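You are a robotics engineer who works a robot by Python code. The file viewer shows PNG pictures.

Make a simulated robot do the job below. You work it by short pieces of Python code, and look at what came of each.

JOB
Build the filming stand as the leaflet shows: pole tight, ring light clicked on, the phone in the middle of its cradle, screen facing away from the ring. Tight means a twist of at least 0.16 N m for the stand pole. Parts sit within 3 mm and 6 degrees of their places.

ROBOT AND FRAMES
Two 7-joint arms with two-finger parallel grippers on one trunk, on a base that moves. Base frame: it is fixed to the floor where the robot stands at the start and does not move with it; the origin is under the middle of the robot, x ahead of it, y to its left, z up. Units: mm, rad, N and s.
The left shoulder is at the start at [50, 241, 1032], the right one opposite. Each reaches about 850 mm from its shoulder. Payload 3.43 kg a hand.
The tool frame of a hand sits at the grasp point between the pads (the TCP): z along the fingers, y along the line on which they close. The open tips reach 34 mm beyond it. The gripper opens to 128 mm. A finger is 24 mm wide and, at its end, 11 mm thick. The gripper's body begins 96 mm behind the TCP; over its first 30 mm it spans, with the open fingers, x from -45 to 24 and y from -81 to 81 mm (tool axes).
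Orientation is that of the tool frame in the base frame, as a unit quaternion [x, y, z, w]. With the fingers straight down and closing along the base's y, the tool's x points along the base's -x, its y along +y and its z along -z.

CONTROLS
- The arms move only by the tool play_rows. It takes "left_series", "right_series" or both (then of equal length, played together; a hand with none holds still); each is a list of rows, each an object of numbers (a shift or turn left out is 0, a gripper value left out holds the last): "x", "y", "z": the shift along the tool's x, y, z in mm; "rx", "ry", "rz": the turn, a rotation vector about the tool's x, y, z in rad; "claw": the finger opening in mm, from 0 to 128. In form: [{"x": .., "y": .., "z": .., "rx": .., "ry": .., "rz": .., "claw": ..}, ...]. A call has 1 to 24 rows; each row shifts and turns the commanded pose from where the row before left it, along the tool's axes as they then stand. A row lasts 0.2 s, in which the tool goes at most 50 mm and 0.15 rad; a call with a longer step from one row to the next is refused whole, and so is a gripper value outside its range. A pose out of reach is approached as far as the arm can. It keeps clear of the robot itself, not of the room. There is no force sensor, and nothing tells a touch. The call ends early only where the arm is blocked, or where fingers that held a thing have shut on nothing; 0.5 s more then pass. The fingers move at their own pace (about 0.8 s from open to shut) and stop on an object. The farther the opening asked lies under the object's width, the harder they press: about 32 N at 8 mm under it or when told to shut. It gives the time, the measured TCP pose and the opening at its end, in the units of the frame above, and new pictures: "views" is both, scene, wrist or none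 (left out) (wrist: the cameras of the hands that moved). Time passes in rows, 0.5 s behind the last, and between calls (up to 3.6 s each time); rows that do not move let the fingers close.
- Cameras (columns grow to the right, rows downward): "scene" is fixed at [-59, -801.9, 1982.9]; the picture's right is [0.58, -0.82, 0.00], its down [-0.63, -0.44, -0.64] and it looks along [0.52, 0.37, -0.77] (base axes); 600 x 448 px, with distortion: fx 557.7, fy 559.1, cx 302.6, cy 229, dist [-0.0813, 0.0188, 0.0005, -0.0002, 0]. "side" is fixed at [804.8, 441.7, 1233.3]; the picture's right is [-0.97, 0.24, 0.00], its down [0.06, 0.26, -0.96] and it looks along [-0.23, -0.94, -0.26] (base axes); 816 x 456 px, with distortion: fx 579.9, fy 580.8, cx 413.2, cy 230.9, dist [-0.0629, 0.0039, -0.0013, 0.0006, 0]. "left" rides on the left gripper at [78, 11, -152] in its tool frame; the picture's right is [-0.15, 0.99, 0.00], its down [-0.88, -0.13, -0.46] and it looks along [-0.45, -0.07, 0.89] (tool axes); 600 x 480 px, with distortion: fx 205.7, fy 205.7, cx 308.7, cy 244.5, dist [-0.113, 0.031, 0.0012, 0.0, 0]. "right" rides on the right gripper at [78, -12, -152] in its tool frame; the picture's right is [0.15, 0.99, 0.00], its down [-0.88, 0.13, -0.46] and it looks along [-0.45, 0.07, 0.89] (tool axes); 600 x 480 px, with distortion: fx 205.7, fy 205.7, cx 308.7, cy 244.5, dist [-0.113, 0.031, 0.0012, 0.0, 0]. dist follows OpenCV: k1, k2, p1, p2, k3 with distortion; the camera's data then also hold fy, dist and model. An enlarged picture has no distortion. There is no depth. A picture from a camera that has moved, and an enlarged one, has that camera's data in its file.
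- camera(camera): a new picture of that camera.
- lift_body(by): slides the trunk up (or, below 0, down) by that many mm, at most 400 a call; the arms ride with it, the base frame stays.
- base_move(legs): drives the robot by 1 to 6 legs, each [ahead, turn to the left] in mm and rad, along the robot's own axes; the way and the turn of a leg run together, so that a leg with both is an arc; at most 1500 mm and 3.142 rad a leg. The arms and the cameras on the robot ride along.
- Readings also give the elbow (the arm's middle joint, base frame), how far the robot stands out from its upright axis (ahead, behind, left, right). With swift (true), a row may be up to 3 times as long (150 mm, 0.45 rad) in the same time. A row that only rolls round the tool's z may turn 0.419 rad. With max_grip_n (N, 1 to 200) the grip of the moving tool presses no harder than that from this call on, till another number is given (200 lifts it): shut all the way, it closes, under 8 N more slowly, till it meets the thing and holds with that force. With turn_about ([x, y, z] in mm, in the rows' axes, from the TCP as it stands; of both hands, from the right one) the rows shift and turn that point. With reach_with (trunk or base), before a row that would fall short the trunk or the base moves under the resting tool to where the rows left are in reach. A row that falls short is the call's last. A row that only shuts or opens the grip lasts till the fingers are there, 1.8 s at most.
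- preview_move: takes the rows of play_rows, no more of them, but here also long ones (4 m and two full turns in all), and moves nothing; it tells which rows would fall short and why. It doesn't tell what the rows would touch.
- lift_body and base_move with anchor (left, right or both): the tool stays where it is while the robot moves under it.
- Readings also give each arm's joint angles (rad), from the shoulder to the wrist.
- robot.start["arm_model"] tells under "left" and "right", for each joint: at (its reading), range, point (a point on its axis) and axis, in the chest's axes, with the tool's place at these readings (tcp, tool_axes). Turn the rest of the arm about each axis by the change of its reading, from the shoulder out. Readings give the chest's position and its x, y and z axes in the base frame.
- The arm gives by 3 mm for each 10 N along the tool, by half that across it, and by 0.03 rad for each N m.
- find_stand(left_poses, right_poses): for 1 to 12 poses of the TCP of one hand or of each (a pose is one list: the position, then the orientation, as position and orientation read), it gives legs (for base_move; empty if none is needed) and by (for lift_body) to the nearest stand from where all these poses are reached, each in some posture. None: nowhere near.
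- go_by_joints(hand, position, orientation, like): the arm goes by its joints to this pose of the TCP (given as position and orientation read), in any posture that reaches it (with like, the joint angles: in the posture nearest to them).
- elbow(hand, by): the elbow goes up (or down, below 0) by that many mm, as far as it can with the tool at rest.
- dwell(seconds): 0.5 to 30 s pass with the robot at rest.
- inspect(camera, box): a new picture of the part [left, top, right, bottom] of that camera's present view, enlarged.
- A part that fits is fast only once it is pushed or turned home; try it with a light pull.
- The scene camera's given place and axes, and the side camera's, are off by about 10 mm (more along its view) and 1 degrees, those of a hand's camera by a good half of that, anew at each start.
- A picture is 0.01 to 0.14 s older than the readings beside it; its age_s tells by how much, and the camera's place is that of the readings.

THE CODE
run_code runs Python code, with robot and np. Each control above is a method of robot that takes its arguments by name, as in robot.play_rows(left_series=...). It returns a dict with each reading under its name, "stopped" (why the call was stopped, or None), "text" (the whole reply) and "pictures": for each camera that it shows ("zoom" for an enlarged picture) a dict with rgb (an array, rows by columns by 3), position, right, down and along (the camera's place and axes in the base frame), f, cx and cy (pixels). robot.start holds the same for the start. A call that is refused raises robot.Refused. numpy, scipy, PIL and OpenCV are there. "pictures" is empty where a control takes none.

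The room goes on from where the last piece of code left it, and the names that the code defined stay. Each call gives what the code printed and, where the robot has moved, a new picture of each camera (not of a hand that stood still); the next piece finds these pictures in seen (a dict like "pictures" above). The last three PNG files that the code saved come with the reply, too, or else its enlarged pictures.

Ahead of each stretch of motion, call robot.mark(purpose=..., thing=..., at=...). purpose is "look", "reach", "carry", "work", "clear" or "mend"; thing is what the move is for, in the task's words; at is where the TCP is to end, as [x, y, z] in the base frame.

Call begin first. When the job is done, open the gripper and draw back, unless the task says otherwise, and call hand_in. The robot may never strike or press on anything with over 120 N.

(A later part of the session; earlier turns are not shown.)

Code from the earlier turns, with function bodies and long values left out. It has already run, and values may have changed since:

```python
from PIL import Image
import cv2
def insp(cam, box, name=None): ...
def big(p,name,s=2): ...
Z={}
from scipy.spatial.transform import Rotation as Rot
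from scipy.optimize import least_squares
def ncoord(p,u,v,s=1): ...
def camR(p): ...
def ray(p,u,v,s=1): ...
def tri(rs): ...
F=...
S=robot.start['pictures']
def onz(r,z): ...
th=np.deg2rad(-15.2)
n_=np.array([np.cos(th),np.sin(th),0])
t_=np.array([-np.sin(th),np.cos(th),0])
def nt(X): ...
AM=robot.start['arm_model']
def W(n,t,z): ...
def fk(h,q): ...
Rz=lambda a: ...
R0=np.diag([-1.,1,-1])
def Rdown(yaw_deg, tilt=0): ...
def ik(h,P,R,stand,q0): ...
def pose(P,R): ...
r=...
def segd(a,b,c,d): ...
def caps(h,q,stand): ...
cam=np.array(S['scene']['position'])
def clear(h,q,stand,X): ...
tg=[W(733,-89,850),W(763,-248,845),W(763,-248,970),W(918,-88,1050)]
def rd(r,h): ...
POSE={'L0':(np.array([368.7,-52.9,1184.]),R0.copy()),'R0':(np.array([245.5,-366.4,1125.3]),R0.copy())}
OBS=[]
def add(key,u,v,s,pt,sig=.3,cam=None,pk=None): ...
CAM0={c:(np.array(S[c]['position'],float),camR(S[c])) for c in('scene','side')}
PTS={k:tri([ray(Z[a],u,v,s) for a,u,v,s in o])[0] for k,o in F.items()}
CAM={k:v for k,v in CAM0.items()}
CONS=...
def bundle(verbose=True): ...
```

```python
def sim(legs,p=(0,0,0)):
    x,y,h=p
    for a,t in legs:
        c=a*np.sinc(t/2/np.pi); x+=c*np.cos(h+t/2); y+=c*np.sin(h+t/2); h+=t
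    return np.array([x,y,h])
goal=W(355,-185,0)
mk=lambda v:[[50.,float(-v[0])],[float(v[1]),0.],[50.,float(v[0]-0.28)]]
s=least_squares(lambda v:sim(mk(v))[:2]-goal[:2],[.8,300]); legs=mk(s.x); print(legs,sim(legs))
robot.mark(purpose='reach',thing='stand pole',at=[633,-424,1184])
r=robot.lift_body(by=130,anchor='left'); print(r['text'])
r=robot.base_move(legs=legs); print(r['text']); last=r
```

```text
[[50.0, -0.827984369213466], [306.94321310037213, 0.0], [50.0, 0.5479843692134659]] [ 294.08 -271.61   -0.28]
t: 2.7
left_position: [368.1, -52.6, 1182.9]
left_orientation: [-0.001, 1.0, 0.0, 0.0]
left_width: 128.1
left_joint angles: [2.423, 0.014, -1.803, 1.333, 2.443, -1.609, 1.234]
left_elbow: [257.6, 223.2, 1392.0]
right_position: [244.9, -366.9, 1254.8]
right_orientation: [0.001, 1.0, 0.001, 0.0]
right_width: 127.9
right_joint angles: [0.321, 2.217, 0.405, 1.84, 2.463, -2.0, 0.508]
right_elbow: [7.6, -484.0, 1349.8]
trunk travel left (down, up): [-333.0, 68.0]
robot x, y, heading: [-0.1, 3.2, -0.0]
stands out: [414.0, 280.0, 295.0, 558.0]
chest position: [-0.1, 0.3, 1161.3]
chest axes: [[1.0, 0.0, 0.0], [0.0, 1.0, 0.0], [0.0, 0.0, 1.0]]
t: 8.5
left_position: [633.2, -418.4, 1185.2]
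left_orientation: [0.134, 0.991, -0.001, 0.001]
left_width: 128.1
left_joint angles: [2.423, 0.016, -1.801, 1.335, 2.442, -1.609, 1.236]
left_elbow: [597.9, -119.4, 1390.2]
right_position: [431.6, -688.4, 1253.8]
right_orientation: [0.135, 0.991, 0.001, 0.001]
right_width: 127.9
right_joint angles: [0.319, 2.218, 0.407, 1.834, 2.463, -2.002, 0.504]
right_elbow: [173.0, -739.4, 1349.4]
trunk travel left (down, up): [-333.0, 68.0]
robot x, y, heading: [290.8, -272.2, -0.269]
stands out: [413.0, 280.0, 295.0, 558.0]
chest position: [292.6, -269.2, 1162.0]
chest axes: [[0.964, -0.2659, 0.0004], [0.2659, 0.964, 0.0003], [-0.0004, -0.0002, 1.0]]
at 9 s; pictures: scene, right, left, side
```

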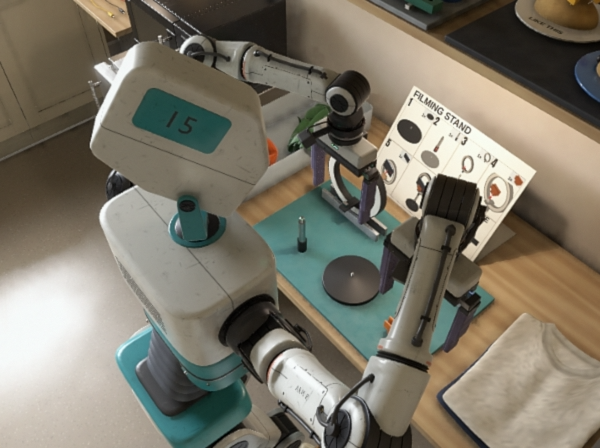

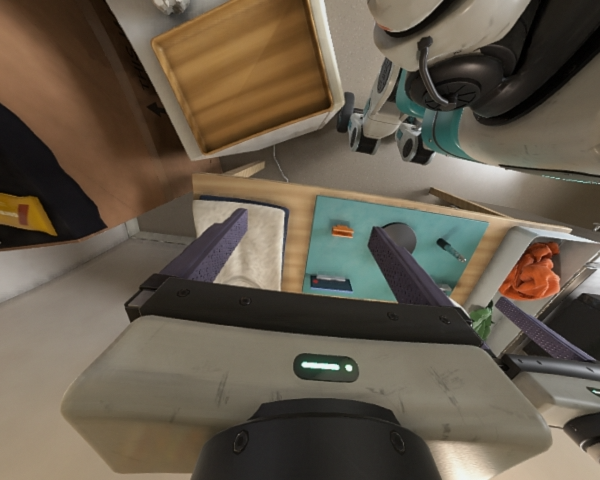

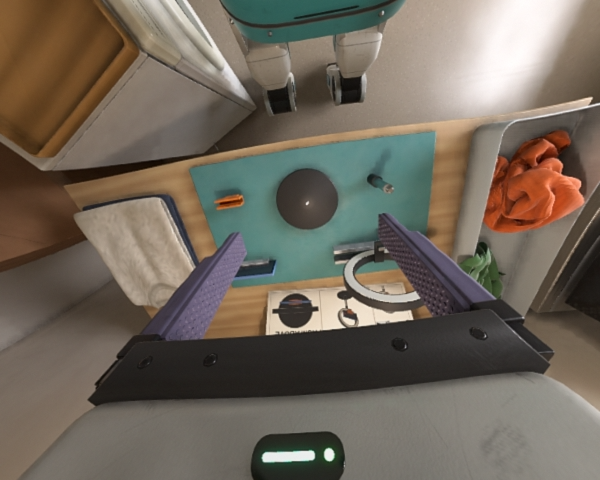

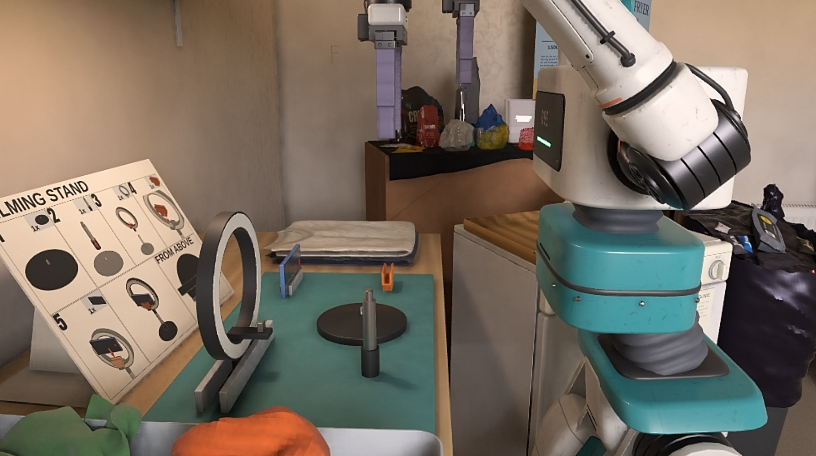

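```python
Z['sc_L1']=insp('scene',[290,130,400,220]); big(Z['sc_L1'],'a.png')
Z['si_L1']=insp('side',[340,5,500,145]); big(Z['si_L1'],'b.png')
Z['l1_a']=insp('left',[290,160,410,265]); big(Z['l1_a'],'c.png')
print({k:v for k,v in Z['l1_a'].items() if k!='rgb'})
```

```text
{'position': array([ 561.6, -387.4, 1336.1]), 'right': array([ 0.4 ,  0.91, -0.  ]), 'down': array([ 0.81, -0.36,  0.46]), 'along': array([ 0.42, -0.19, -0.89]), 'f': 897.9, 'cx': 109.9, 'cy': 386.9, 'age_s': 0.037}
at 9 s; pictures: a.png, b.png, c.png
```

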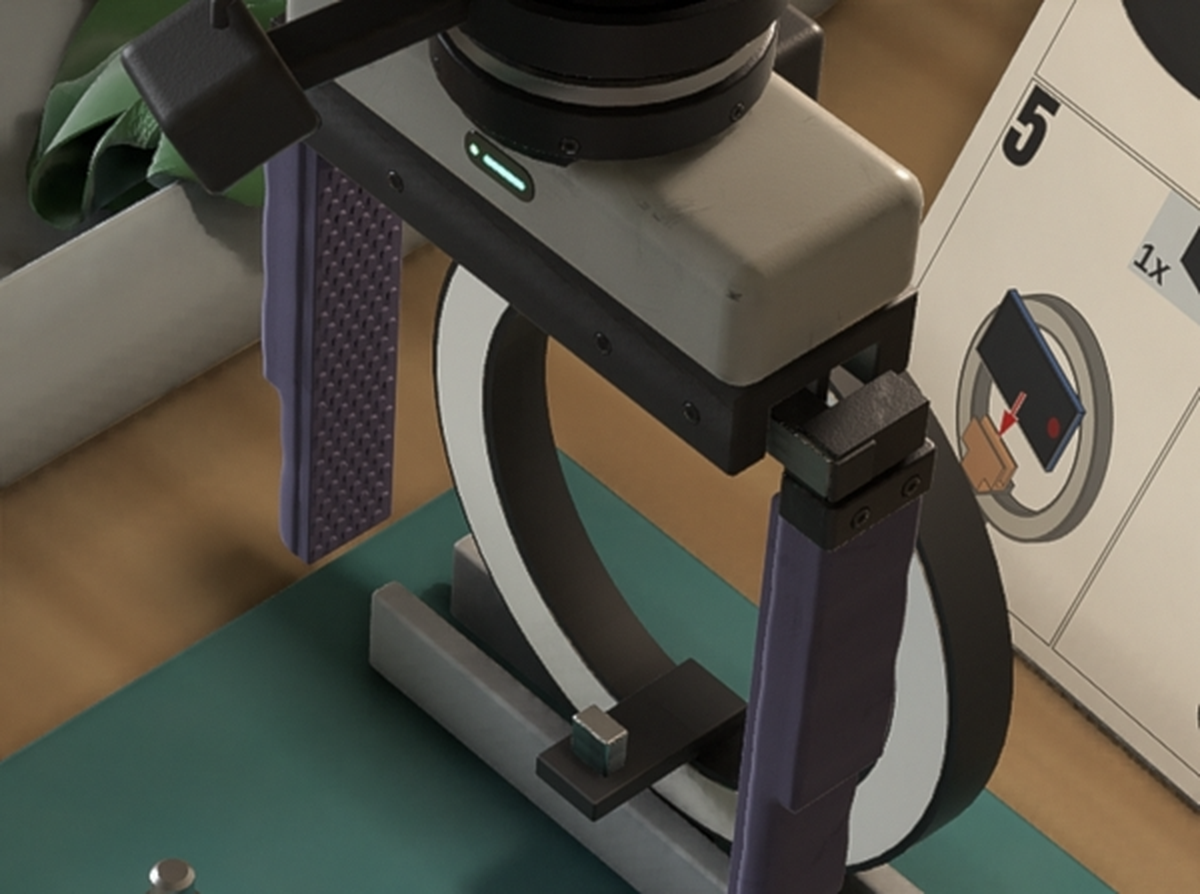

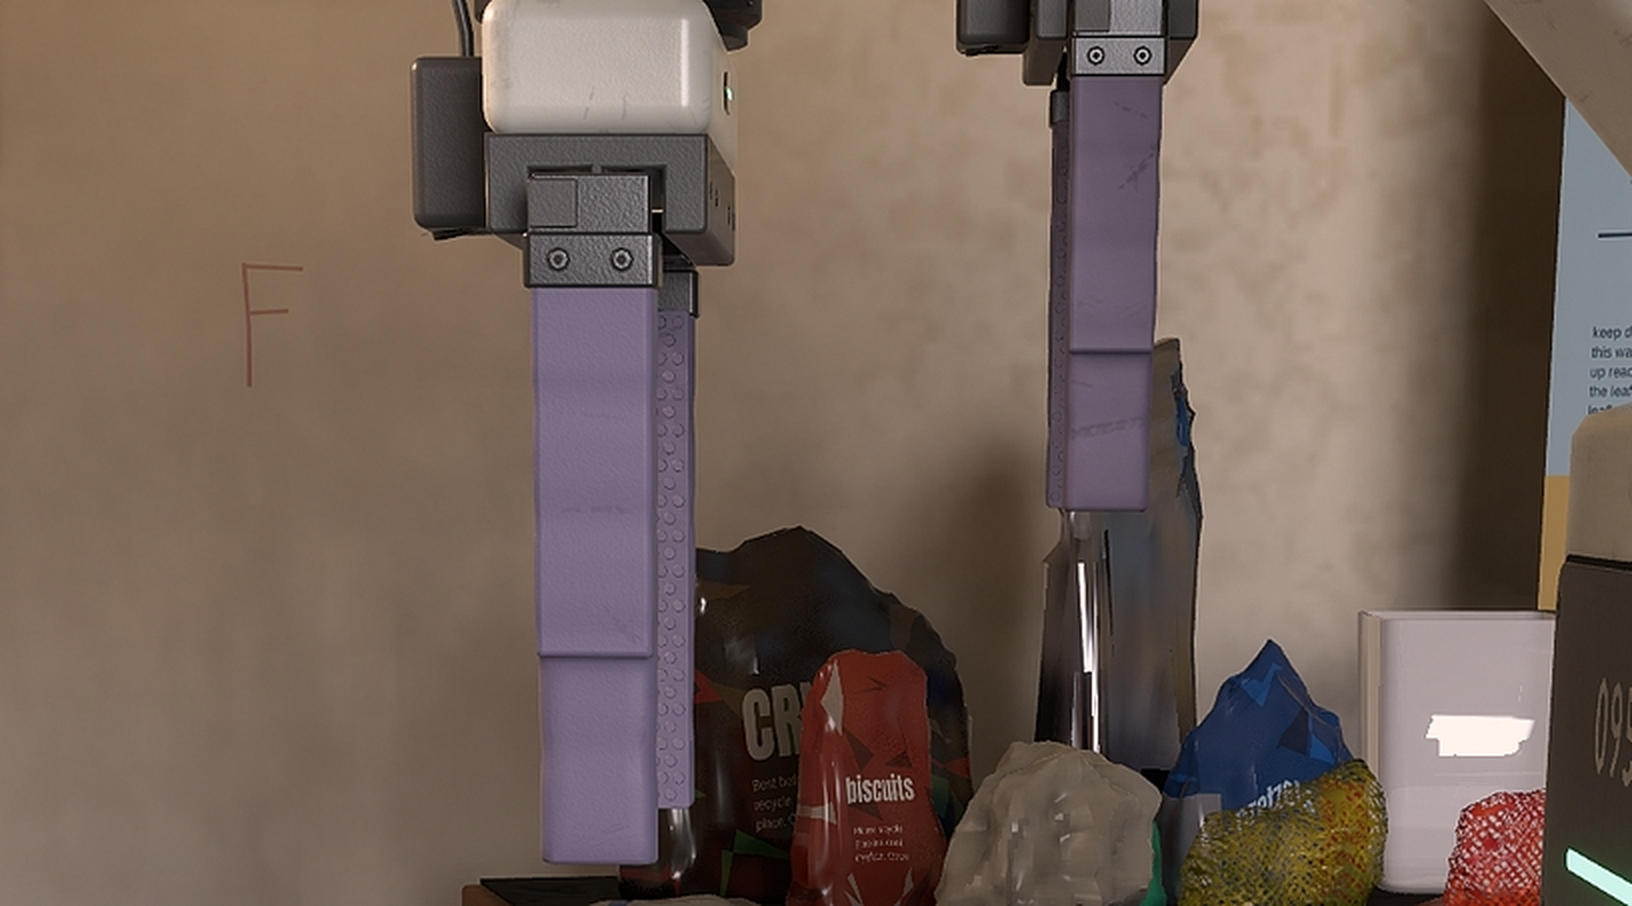

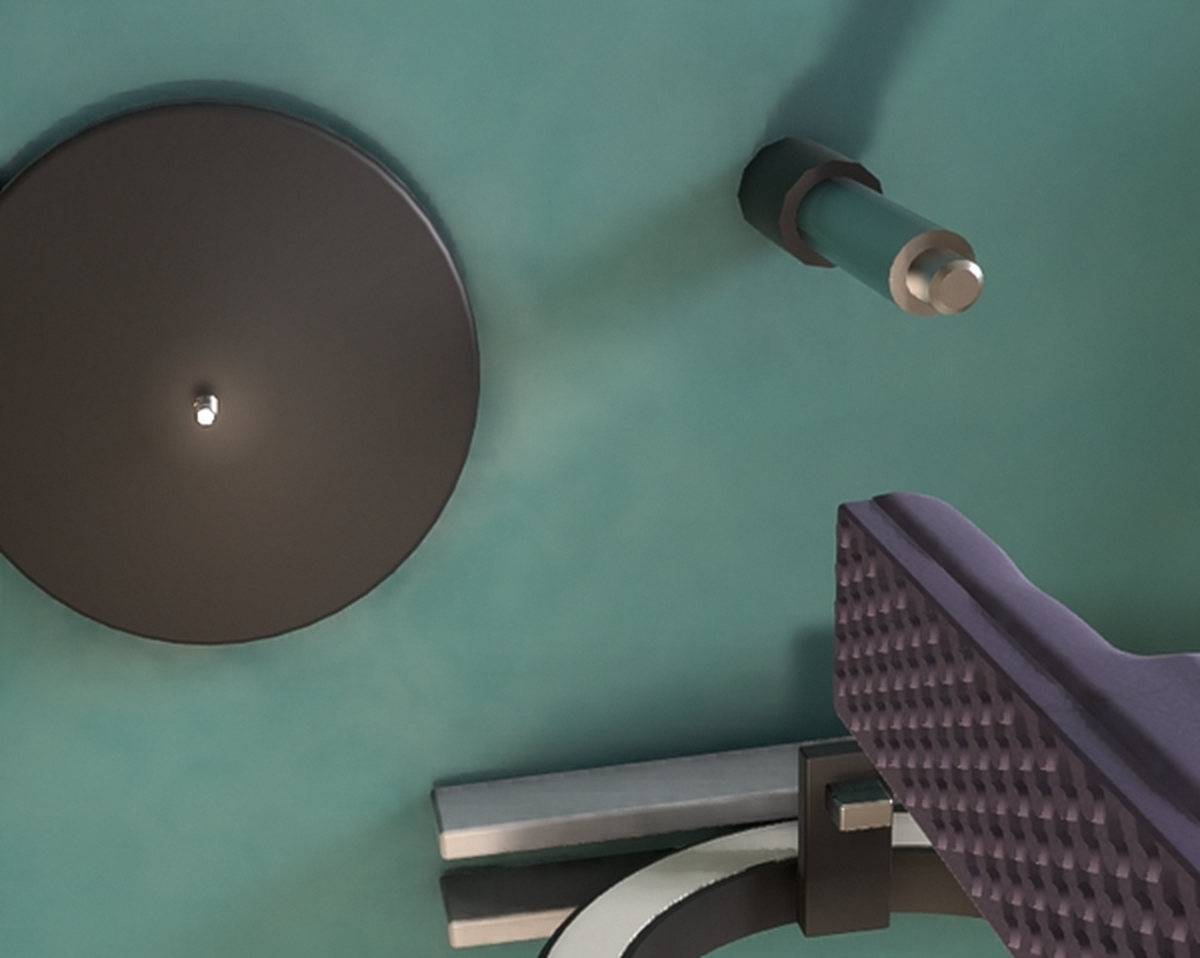

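```python
Z['l1_b']=insp('left',[190,180,310,290]); big(Z['l1_b'],'a.png')
Z['r1_a']=insp('right',[295,210,405,300]); big(Z['r1_a'],'b.png')
Z['r1_b']=insp('right',[385,210,485,290]); big(Z['r1_b'],'c.png')
for h,k in(('left','l1_b'),('right','r1_a')):
    P,R=rd(last,h); print(h,R.T@(Z[k]['position']-P),Rot.from_matrix(R.T@camR(Z[k])).as_rotvec()*1000, Rot.from_matrix(CAM0[h][1]).as_rotvec()*1000)
```

```text
left [  76.92   10.61 -151.09] [-350.38 -404.48 1683.29] [-350.81 -405.36 1683.37]
right [  76.72  -12.83 -152.86] [-388.03 -335.83 1392.46] [-389.9  -334.86 1397.23]
at 9 s; pictures: a.png, b.png, c.png
```

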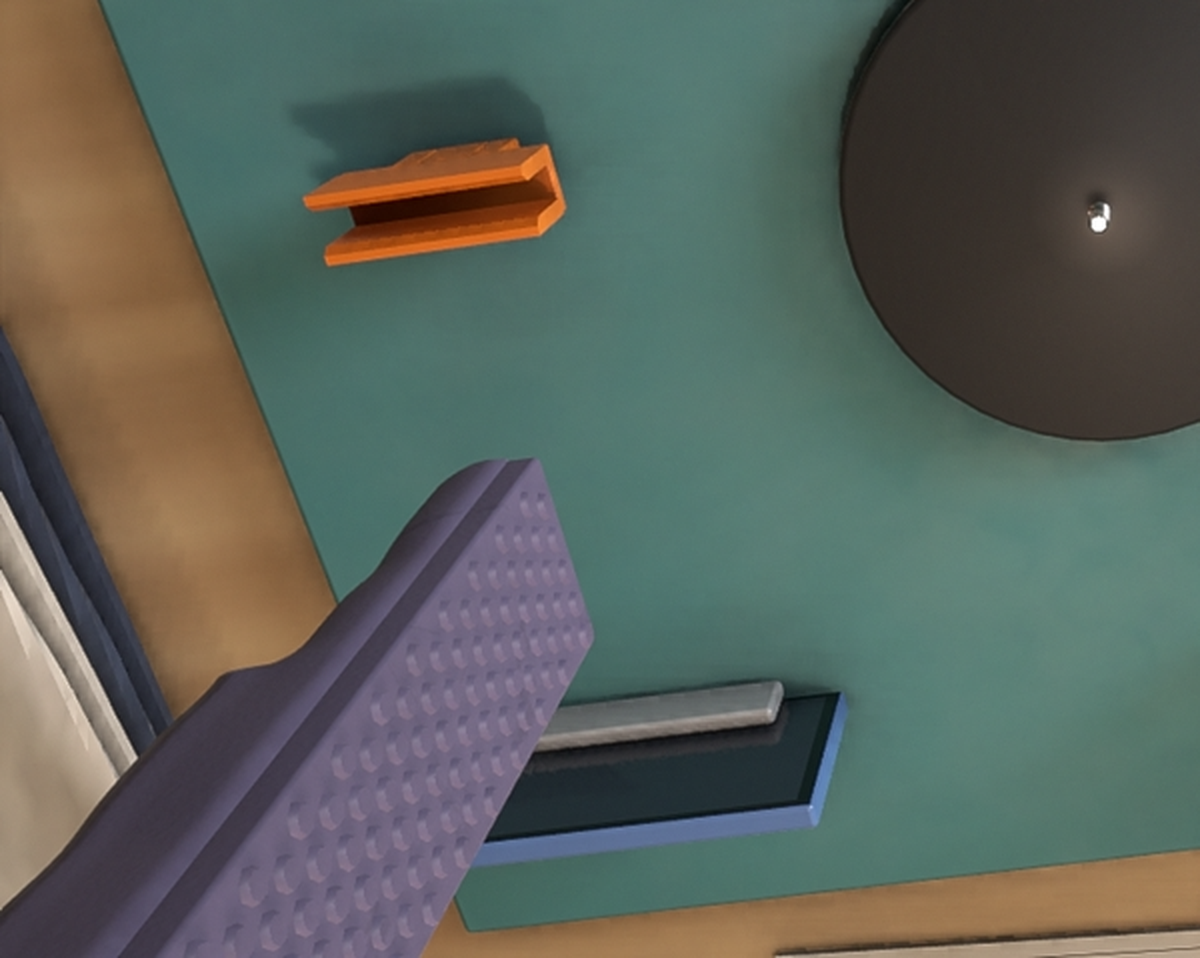

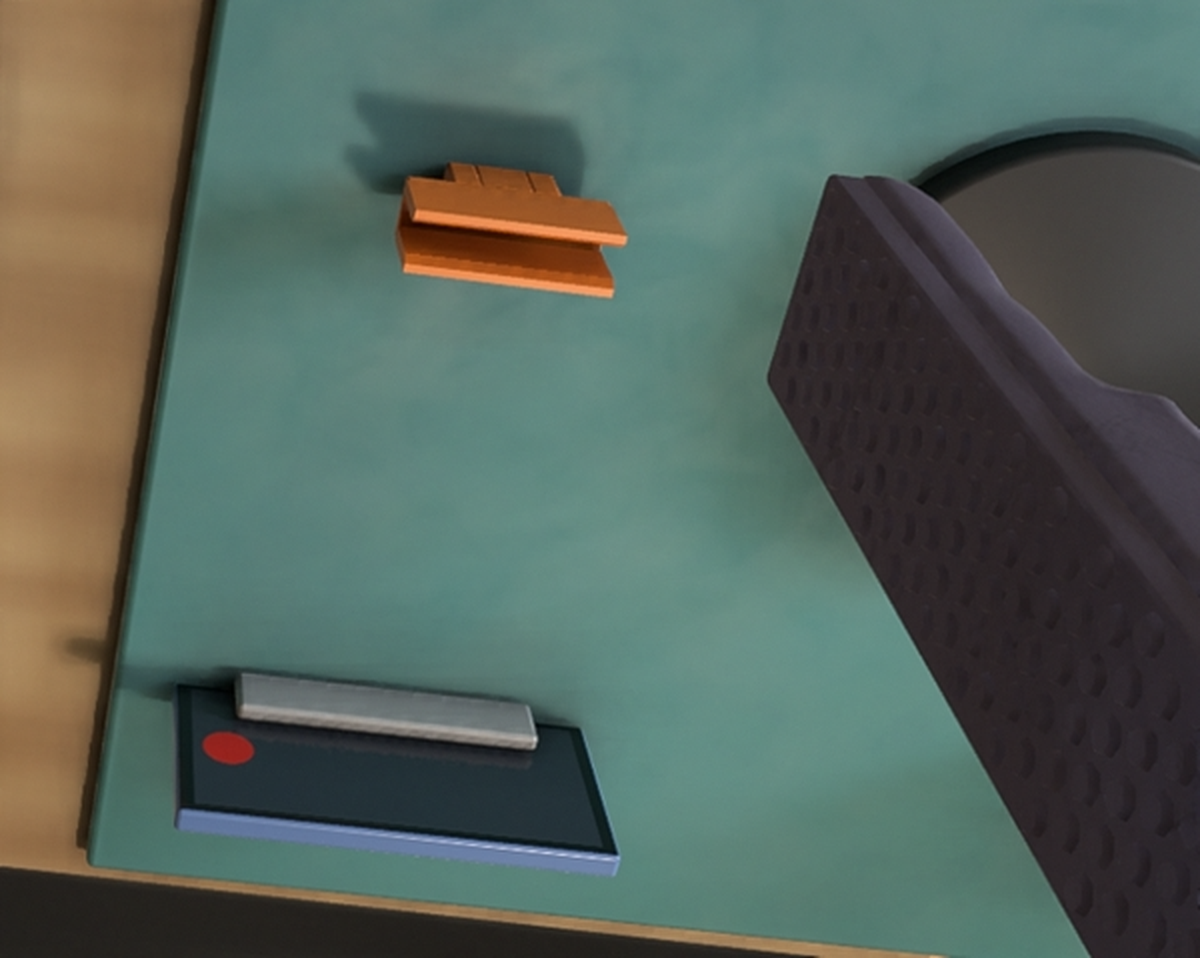

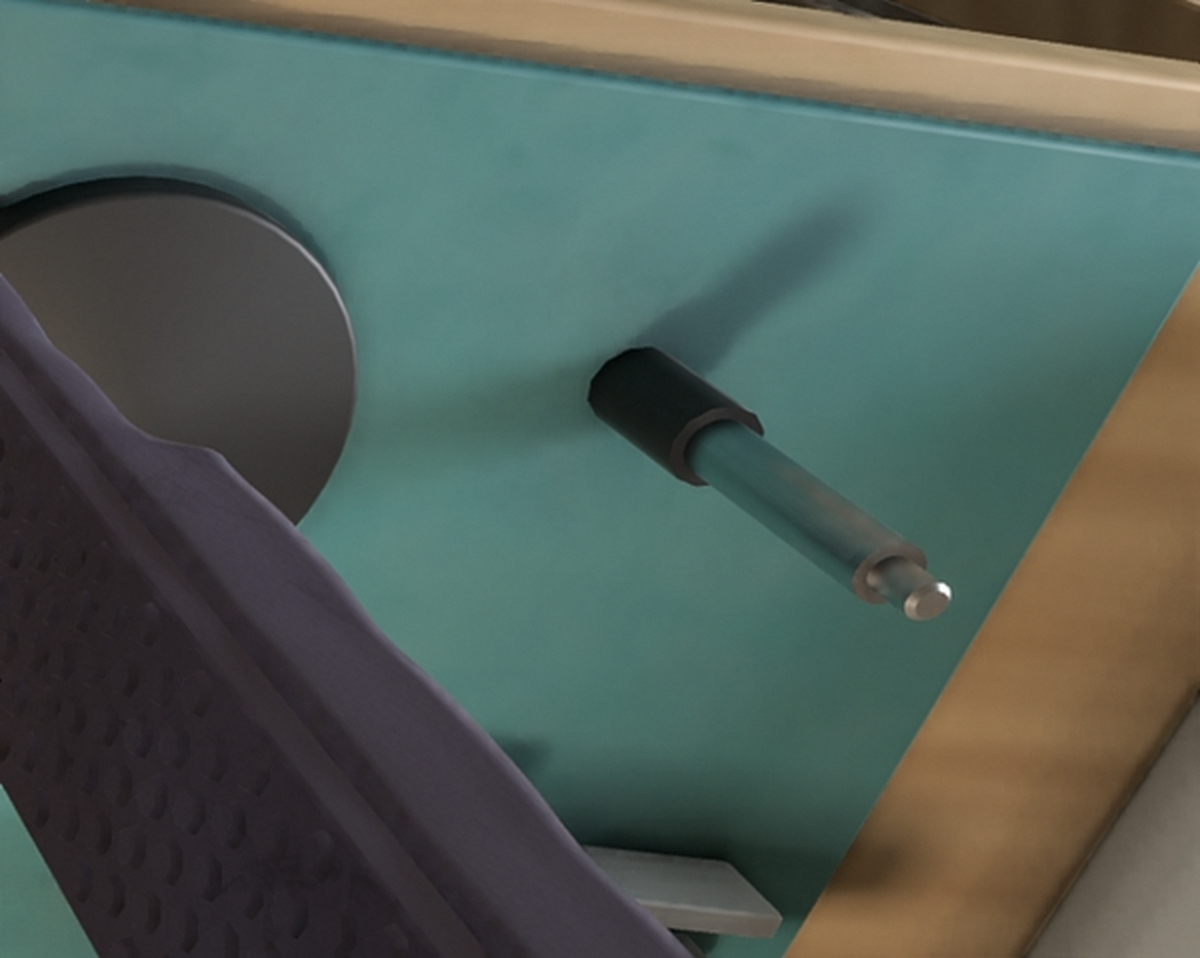

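```python
POSE['L1']=(np.array([633.4,-418.4,1184.3]),Rz(-0.2691)@R0); POSE['R1']=(np.array([431.7,-688.3,1254.2]),Rz(-0.2691)@R0)
CAM0['left']=(np.array([77.5,11.,-152]),CAM0['left'][1]); CAM0['right']=(np.array([77.5,-12.3,-152.3]),CAM0['right'][1])
PTS['Tscrew']=np.array([6.5,17,-91.]); PTS['Tpad']=np.array([11.5,0,34.])
CONS.append(lambda P:list((P['Tscrew']-[6.5,17,-91])/[1,1,2])+list((P['Tpad']-[11.5,0,34])/[.7,.4,.5]))
def fin(pk,name,sx,sy,w=128): return ('f',pk,name,sx,sy,w)
def bundle(verbose=True,show=None):
    cams=list(CAM0); names=list(PTS); pks=list(POSE); n0=24+3*len(names)
    def unpack(x):
        C={c:(CAM0[c][0]+x[6*i:6*i+3],cv2.Rodrigues(x[6*i+3:6*i+6]/1000)[0]@CAM0[c][1]) for i,c in enumerate(cams)}
        P={k:x[24+3*i:27+3*i] for i,k in enumerate(names)}
        Q={k:(POSE[k][0]+x[n0+6*i:n0+6*i+3],cv2.Rodrigues(x[n0+6*i+3:n0+6*i+6]/1000)[0]@POSE[k][1]) for i,k in enumerate(pks)}
        return C,P,Q
    def f(x):
        C,P,Q=unpack(x); r=[]
        for cam,pk,nc,pt,sig,key in OBS:
            o,R=C[cam]
            if pk: p,Rt=Q[pk]; o=p+Rt@o; R=Rt@R
            if pt[0]=='w': X=P[pt[1]]
            elif pt[0]=='f':
                p,Rt=Q[pt[1]]; a=P[pt[2]]; X=p+Rt@np.array([a[0]*pt[3],(a[1]+pt[5]/2)*pt[4],a[2]])
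            else:
                p,Rt=Q[pt[1]]; X=p+Rt@(P[pt[2]] if isinstance(pt[2],str) else pt[2])
            c=R.T@(X-o); r+=list((c[:2]-nc*c[2])/sig)
        for i,c in enumerate(cams):
            k=1 if i<2 else .55
            r+=list(x[6*i:6*i+3]/(8*k))+list(x[6*i+3:6*i+6]/(12*k))
        r+=list(x[n0:]/np.tile([.4,.4,.4,1,1,1],len(pks)))
        for g in CONS: r+=list(g(P))
        return np.array(r)
    s=least_squares(f,np.r_[np.zeros(24),np.concatenate([PTS[k] for k in names]),np.zeros(6*len(pks))],loss='soft_l1',f_scale=2,max_nfev=25)
    C,P,Q=unpack(s.x); CAM.update(C); PTS.update({k:v.copy() for k,v in P.items()}); globals()['PQ']=Q
    sd=np.sqrt(np.diag(np.linalg.pinv(s.jac.T@s.jac)))
    if verbose:
        for i,c in enumerate(cams): print(c,s.x[6*i:6*i+6],'+-',sd[6*i:6*i+6])
        for i,k in enumerate(names):
            if show is None or k in show: print(k,P[k] if k.startswith('T') else nt(P[k]),'+-',sd[24+3*i:27+3*i])
        for i,k in enumerate(pks): print(k,s.x[n0+6*i:n0+6*i+6])
        for i,o in enumerate(OBS):
            e=s.fun[2*i:2*i+2]
            if np.abs(e).max()>1.5: print('  res',o[5],o[3],e*o[4])
for key,cam,pk,l in [('l1_a','left','L1',[('poletop',958,287),('stud',205,416),('tab',866,815)]),
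  ('l1_b','left','L1',[('cr_near_R',306,205),('cr_far_R',326,261),('cr_near_L',525,174),('cr_far_L',540,230),('ph_L',812,816)]),
  ('r1_a','right','R1',[('cr_near_R',411,217),('cr_far_R',404,268),('cr_near_L',627,241),('cr_far_L',613,292),('ph_L',618,865),('ph_R',178,819)]),
  ('r1_b','right','R1',[('poletop',929,602)])]:
    for nm,u,v in l: add(key,u,v,2,('w',nm),.4,cam,pk)
for key,cam,pk,l in [('l1_a','left','L1',[(839,505,1,1),(834,707,-1,1)]),('l1_b','left','L1',[(539,458,1,-1),(595,638,-1,-1)]),('r1_a','right','R1',[(830,175,1,1),(767,379,-1,1)])]:
    for u,v,sx,sy in l: add(key,u,v,2,fin(pk,'Tpad',sx,sy),.25,cam,pk)
for key,pk,nm,l in [('sc_L1','L1','Tscrew',[(861,517,1,-1),(911,485,-1,-1)]),('sc_L1','L1','Tpad',[(311,565,1,1),(390,516,-1,1)]),
   ('si_L1','L1','Tscrew',[(558,259,-1,1),(621,259,1,1)]),('si_L1','R1','Tscrew',[(1096,55,-1,1),(1142.5,55,1,1)]),('si_L1','L1','Tpad',[(691,808,1,-1)]),
   ('sc_L','L0','Tscrew',[(686,484,1,-1),(729,451,-1,-1)]),('sc_R','R0','Tscrew',[(600,496,1,-1),(653,438,-1,-1)]),('si_H','L0','Tscrew',[(1425,66,-1,1),(1492,68,1,1)])]:
    for u,v,sx,sy in l: add(key,u,v,2,fin(pk,nm,sx,sy),.3)
bundle()
```

```text
scene [ 0.62 -4.19  8.64  2.18 -5.44 -5.55] +- [1.25 1.9  1.8  1.81 1.34 1.2 ]
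side [-3.91 -1.19 -0.2  -6.28  3.97 10.16] +- [1.16 0.98 1.01 0.89 1.24 1.12]
left [  1.68  -0.83   9.44   2.22  -0.11 -10.54] +- [0.46 0.52 0.72 2.17 1.85 1.53]
right [  2.75  -1.85 -11.12  -3.99   2.27   3.84] +- [0.59 0.51 1.15 2.09 1.98 1.83]
poletop [740.31 -90.76 957.71] +- [0.6  0.73 0.64]
stud [ 770.98 -250.09  866.26] +- [0.67 0.77 0.71]
cr_near_L [ 733.48 -399.51  874.21] +- [0.63 0.76 0.67]
cr_far_L [ 749.2  -399.76  874.4 ] +- [0.63 0.77 0.69]
cr_near_R [ 733.75 -460.13  873.99] +- [0.64 0.82 0.69]
cr_far_R [ 749.6  -459.67  874.2 ] +- [0.63 0.82 0.66]
ph_L [ 930.44 -360.55  899.94] +- [0.71 0.89 0.75]
ph_R [ 931.01 -498.04  899.75] +- [0.73 1.   0.76]
tab [889.69 -90.33 908.58] +- [0.74 0.87 0.78]
rail_near_L [909.89  18.13 861.9 ] +- [1.1  1.32 1.05]
rail_near_R [ 910.44 -198.26  862.  ] +- [1.05 1.3  1.04]
Tscrew [  6.53  17.94 -89.54] +- [0.09 0.4  0.4 ]
Tpad [11.59  0.58 34.06] +- [0.11 0.26 0.36]
L0 [ 0.2  -0.2   0.05  0.22 -0.12  0.28]
R0 [-0.08  0.11 -0.08 -0.13 -0.2  -0.1 ]
L1 [-0.05  0.03 -0.23 -0.23  0.04  0.31]
R1 [-0.05  0.07  0.24  0.22  0.07 -0.08]
  res r1_a ('w', 'ph_L') [-0.64  0.14]
at 9 s; pictures: none, as the robot has not moved
```

```python
def cpose(cam,hp=None):
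    o,R=CAM[cam]
    if hp is not None: o=hp[0]+hp[1]@o; R=hp[1]@R
    return o,R
def kc(key): return 'scene' if key.startswith('sc') else 'side' if key.startswith('si') else 'left' if key[0]=='l' else 'right'
def cray(key,u,v,s=2,hp=None):
    o,R=cpose(kc(key),hp); n=ncoord(Z[key],u,v,s); d=R@np.r_[n,1]; return o,d/np.linalg.norm(d)
def proj(key,X,s=2,hp=None):
    o,R=cpose(kc(key),hp); c=(np.atleast_2d(X)-o)@R; p=Z[key]
    return (np.c_[c[:,0]/c[:,2]*p['f']+p['cx'],c[:,1]/c[:,2]*p['f']+p['cy']]+.5)*s-.5
def onp(r,nrm,dd):
    o,d=r; return nt(o+d*(dd-o@nrm)/(d@nrm))
def circ(C,rad,a=None,b=None,N=90):
    a=n_ if a is None else a; b=t_ if b is None else b
    u=np.linspace(0,2*np.pi,N)[:,None]; return C+rad*(np.cos(u)*a+np.sin(u)*b)
def over(key,curves,name,s=2,hp=None,crop=None):
    im=Image.fromarray(Z[key]['rgb']); im=np.array(im.resize((int(im.width*s),int(im.height*s)),Image.LANCZOS))
    for c in curves:
        cv2.polylines(im,[np.round(proj(key,c,s,hp)*16).astype(np.int32)],False,(255,255,0),1,cv2.LINE_AA,4)
    im=Image.fromarray(im)
    if crop: im=im.crop(crop)
    im.save(name)
ez=np.array([0,0,1.])
for nm,u,v,t in [('spig L',817,95,-90.76),('spig R',887,95,-90.76),('shaft L',796,174,-90.76),('shaft R',911,172,-90.76),('collar L',780,580,-90.76),('collar R',940,578,-90.76),('bottom front',862,841,-90.76+13),('stud base front',787,294,-250.1+3),('stud L',775,260,-250.1),('base L',402,372,-250.1),('base R',1179,350,-250.1),('base front bottom',790,565,-250.1+75)]:
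    print(nm,onp(cray('si_pole',u,v),t_,t))
for nm,u,v,t in [('shelf back',720,224,-78.3),('shelf front top',1039,227,-78.3),('shelf front bot',1041,267,-78.3),('ring front',828,266,-78.3),('tab back',958,141,-83.3),('tab front',1001,141,-83.3),('tab bot',982,212,-83.3),('rail top',684,684,19),('rail bot',697,846,19),('rail in1',654,690,19),('rail in2',517,685,19)]:
    print(nm,onp(cray('si_ring2',u,v),t_,t))
rc=W(926,-90.3,966.5)
cs=[circ(rc+n_*a,r_,t_,ez) for a in(-10,10) for r_ in(100,78)]
over('sc_ring',cs,'a.png'); over('si_ring',cs,'b.png')
```

```text
spig L [745.74 -90.76 955.14]
spig R [734.74 -90.76 955.3 ]
shaft L [749.31 -90.76 941.85]
shaft R [731.15 -90.76 942.47]
collar L [753.32 -90.76 871.86]
collar R [727.47 -90.76 872.7 ]
bottom front [739.36 -77.76 832.74]
stud base front [ 771.35 -247.1   854.37]
stud L [ 773.92 -250.1   860.1 ]
base L [ 847.3  -250.1   835.48]
base R [ 695.92 -250.1   842.68]
base front bottom [ 762.6  -175.1   832.87]
shelf back [935.16 -78.3  894.44]
shelf front top [878.31 -78.3  894.89]
shelf front bot [878.44 -78.3  887.21]
ring front [916.48 -78.3  886.7 ]
tab back [893.25 -83.3  908.79]
tab front [885.58 -83.3  908.92]
tab bot [889.88 -83.3  895.23]
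rail top [909.47  19.   861.82]
rail bot [909.82  19.   833.01]
rail in1 [914.34  19.   860.66]
rail in2 [936.12  19.   861.06]
at 9 s; pictures: a.png, b.png
```

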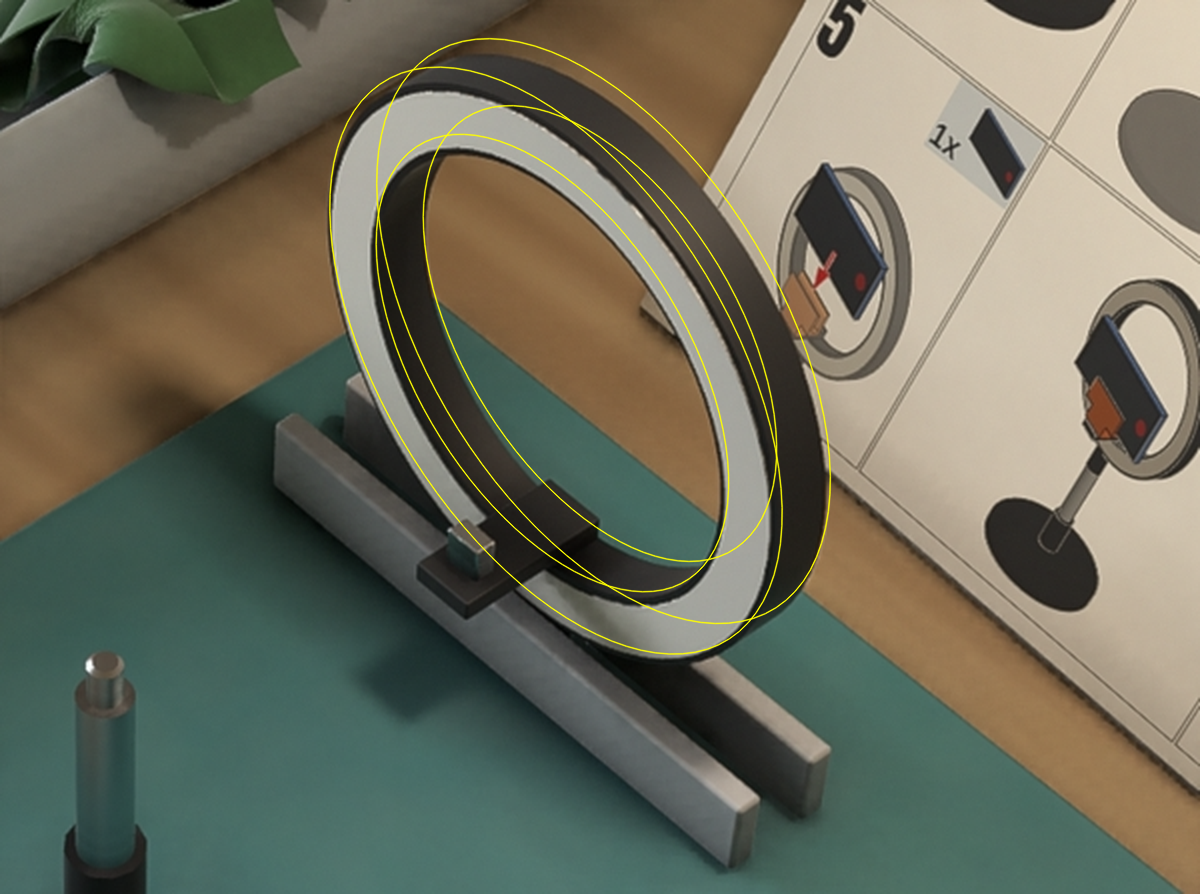

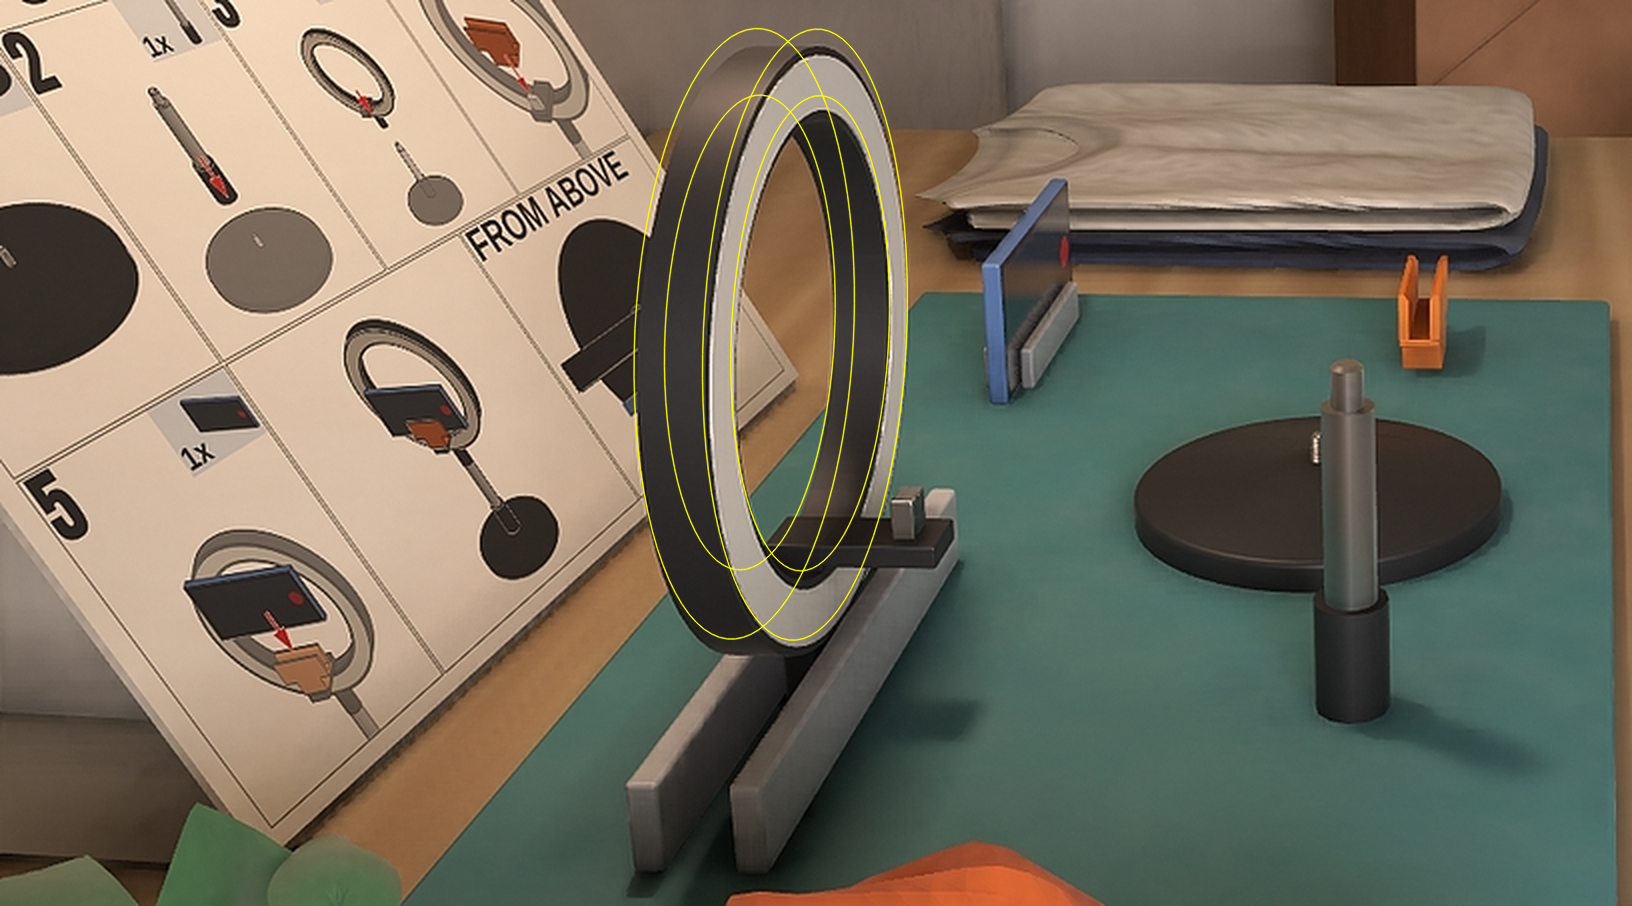

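```python
CMD={'left':[POSE['L1'][0].copy(),POSE['L1'][1].copy(),128.],'right':[POSE['R1'][0].copy(),POSE['R1'][1].copy(),128.]}
LOG=[]
def torows(h,seq):
    P,R,_=CMD[h]; rows=[]
    for p,r,c in seq:
        d=R.T@(p-P); w=Rot.from_matrix(R.T@r).as_rotvec()
        row=dict(zip(('x','y','z','rx','ry','rz'),[round(float(a),6) for a in (*d,*w)]))
        if c is not None: row['claw']=float(c)
        rows.append(row); P,R=p,r
    return rows
def ease(u): return .5*u+.5*(3*u*u-2*u**3)
def path(h,ctrl,R1=None,claw=None,N=None,step=40,rot_span=(0,1),start=None):
    P,R,c0=start or CMD[h]; R1=R if R1 is None else R1
    pts=np.array([P]+list(ctrl)); from math import comb; m=len(pts)-1
    u=np.linspace(0,1,400); B=sum(comb(m,i)*(u**i*(1-u)**(m-i))[:,None]*pts[i] for i in range(m+1))
    L=np.r_[0,np.cumsum(np.linalg.norm(np.diff(B,axis=0),axis=1))]+u*1e-9
    w=Rot.from_matrix(R.T@R1).as_rotvec(); a,b=rot_span
    N=N or int(max(1,np.ceil(1.25*L[-1]/step),np.ceil(1.25*np.linalg.norm(w)/.145/(b-a))))
    out=[]
    for i in range(1,N+1):
        e=ease(i/N); p=np.array([np.interp(e*L[-1],L,B[:,k]) for k in range(3)]); er=ease(np.clip((i/N-a)/(b-a),0,1))
        out.append((p,R@Rot.from_rotvec(w*er).as_matrix(),claw if i==1 else None))
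    return out
def report(h,r):
    P,R=rd(r,h); e=Rot.from_matrix(CMD[h][1].T@R).as_rotvec()*1000
    print(h,'t',r['t'],'cmd',nt(CMD[h][0]),'meas-cmd',nt(P-CMD[h][0]),'rot mrad',e,'w',r[h+'_width'],'q',r[h+'_joint angles'],'stopped',r['stopped'])
def play(h,seq,**kw):
    global last
    for i in range(0,len(seq),24):
        part=seq[i:i+24]; r=robot.play_rows(**{h+'_series':torows(h,part)},**kw)
        cs=[c for _,_,c in part if c is not None]
        CMD[h]=[part[-1][0].copy(),part[-1][1].copy(),cs[-1] if cs else CMD[h][2]]; last=r; LOG.append((h,list(CMD[h]),{k:v for k,v in r.items() if k!='pictures'})); report(h,r)
        extra=[l for l in r['text'].split('\n') if not l.startswith(('t:','left_','right_','trunk','robot x','stands','chest'))]
        if extra: print(extra)
        if r['stopped']: raise RuntimeError(r['stopped'])
    return r
def prev(h,seq): print(robot.preview_move(**{h+'_series':torows(h,seq)})['text'])
pole=PTS['poletop'].copy(); stud=PTS['stud'].copy()
def at(X,z): return np.array([X[0],X[1],z])
YAW0=80
seq=path('left',[at(pole,1120),at(pole,1080),at(pole,917)],Rdown(YAW0),claw=50,rot_span=(0,.8)); print(len(seq)); print(np.array([nt(s[0]) for s in seq]))
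prev('left',seq+[(at(pole,965),Rdown(YAW0),None),(at(stud,965),Rdown(YAW0),None),(at(stud,940),Rdown(YAW0),None)])
stand=(*nt(np.array(last['chest position']))[:2],-0.269,1162); q=np.array(last['left_joint angles'])
for p,r_,_ in seq[3::4]+[seq[-1],(at(stud,950),Rdown(YAW0),None)]:
    q,e,pts=ik('left',p,r_,stand,q); print(q,e,nt(pts[3]))
```

```text
16
[[ 722.43 -226.38 1179.27]
 [ 724.32 -212.04 1172.59]
 [ 726.54 -195.22 1164.23]
 [ 728.99 -176.61 1153.98]
 [ 731.57 -157.06 1141.45]
 [ 734.11 -137.79 1125.99]
 [ 736.37 -120.61 1106.87]
 [ 738.1  -107.51 1084.14]
 [ 739.19  -99.2  1059.21]
 [ 739.79  -94.64 1033.79]
 [ 740.09  -92.37 1009.04]
 [ 740.23  -91.34  985.7 ]
 [ 740.28  -90.93  964.31]
 [ 740.3   -90.79  945.41]
 [ 740.31  -90.76  929.47]
 [ 740.31  -90.76  917.  ]]
every row is in reach
[ 2.41  0.2  -1.86  1.56  2.39 -1.53  1.6 ] 0.002316387032106981 [ 613.58  100.94 1387.07]
[ 2.35  0.41 -1.98  1.82  2.26 -1.39  2.11] 0.002694219665006054 [ 616.24  164.03 1362.29]
[ 2.21  0.44 -2.1   1.96  2.05 -1.18  2.62] 0.002142881111563554 [ 641.2   172.47 1326.4 ]
[ 2.09  0.4  -2.18  1.98  1.9  -1.05  2.74] 0.0013408860710389717 [ 663.76  162.09 1296.45]
[ 2.09  0.4  -2.18  1.98  1.9  -1.05  2.74] 6.038515299818712e-08 [ 663.76  162.09 1296.45]
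[ 2.   -0.05 -2.    1.47  2.08 -1.21  2.73] 0.006013205197231987 [ 687.61   21.89 1283.19]
at 9 s; pictures: scene, side
```

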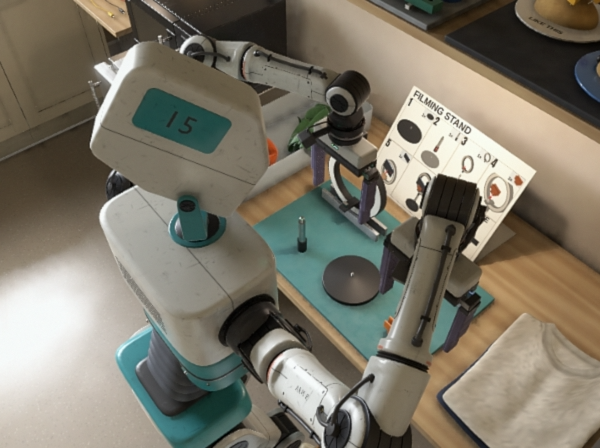

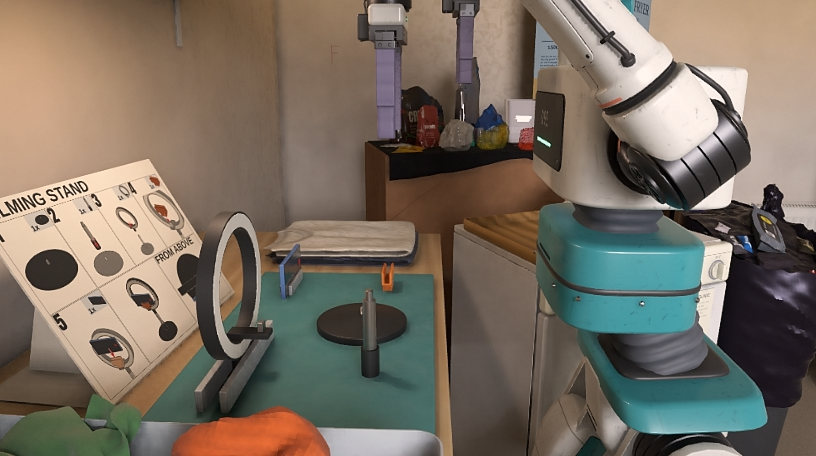

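```python
def mark(p,thing,X): robot.mark(purpose=p,thing=thing,at=[round(float(a),1) for a in X])
mark('reach','stand pole',seq[-1][0])
play('left',seq)
Z['si_2']=insp('side',[335,225,405,385]); big(Z['si_2'],'a.png')
Z['sc_2']=insp('scene',[265,190,345,260]); big(Z['sc_2'],'b.png')
Z['l2']=insp('left',[250,170,380,310]); big(Z['l2'],'c.png')
```

```text
left t 12.4 cmd [740.31 -90.76 917.  ] meas-cmd [-0.03  0.08 -2.2 ] rot mrad [-2.14  3.38 -5.09] w 49.5 q [2.238, 0.278, -2.372, 1.979, 2.08, -0.866, 2.644] stopped None
["left joints allow a turn about the tool's z of: [5.76, -0.524]"]
at 12 s; pictures: scene, left, side, a.png, b.png, c.png
```

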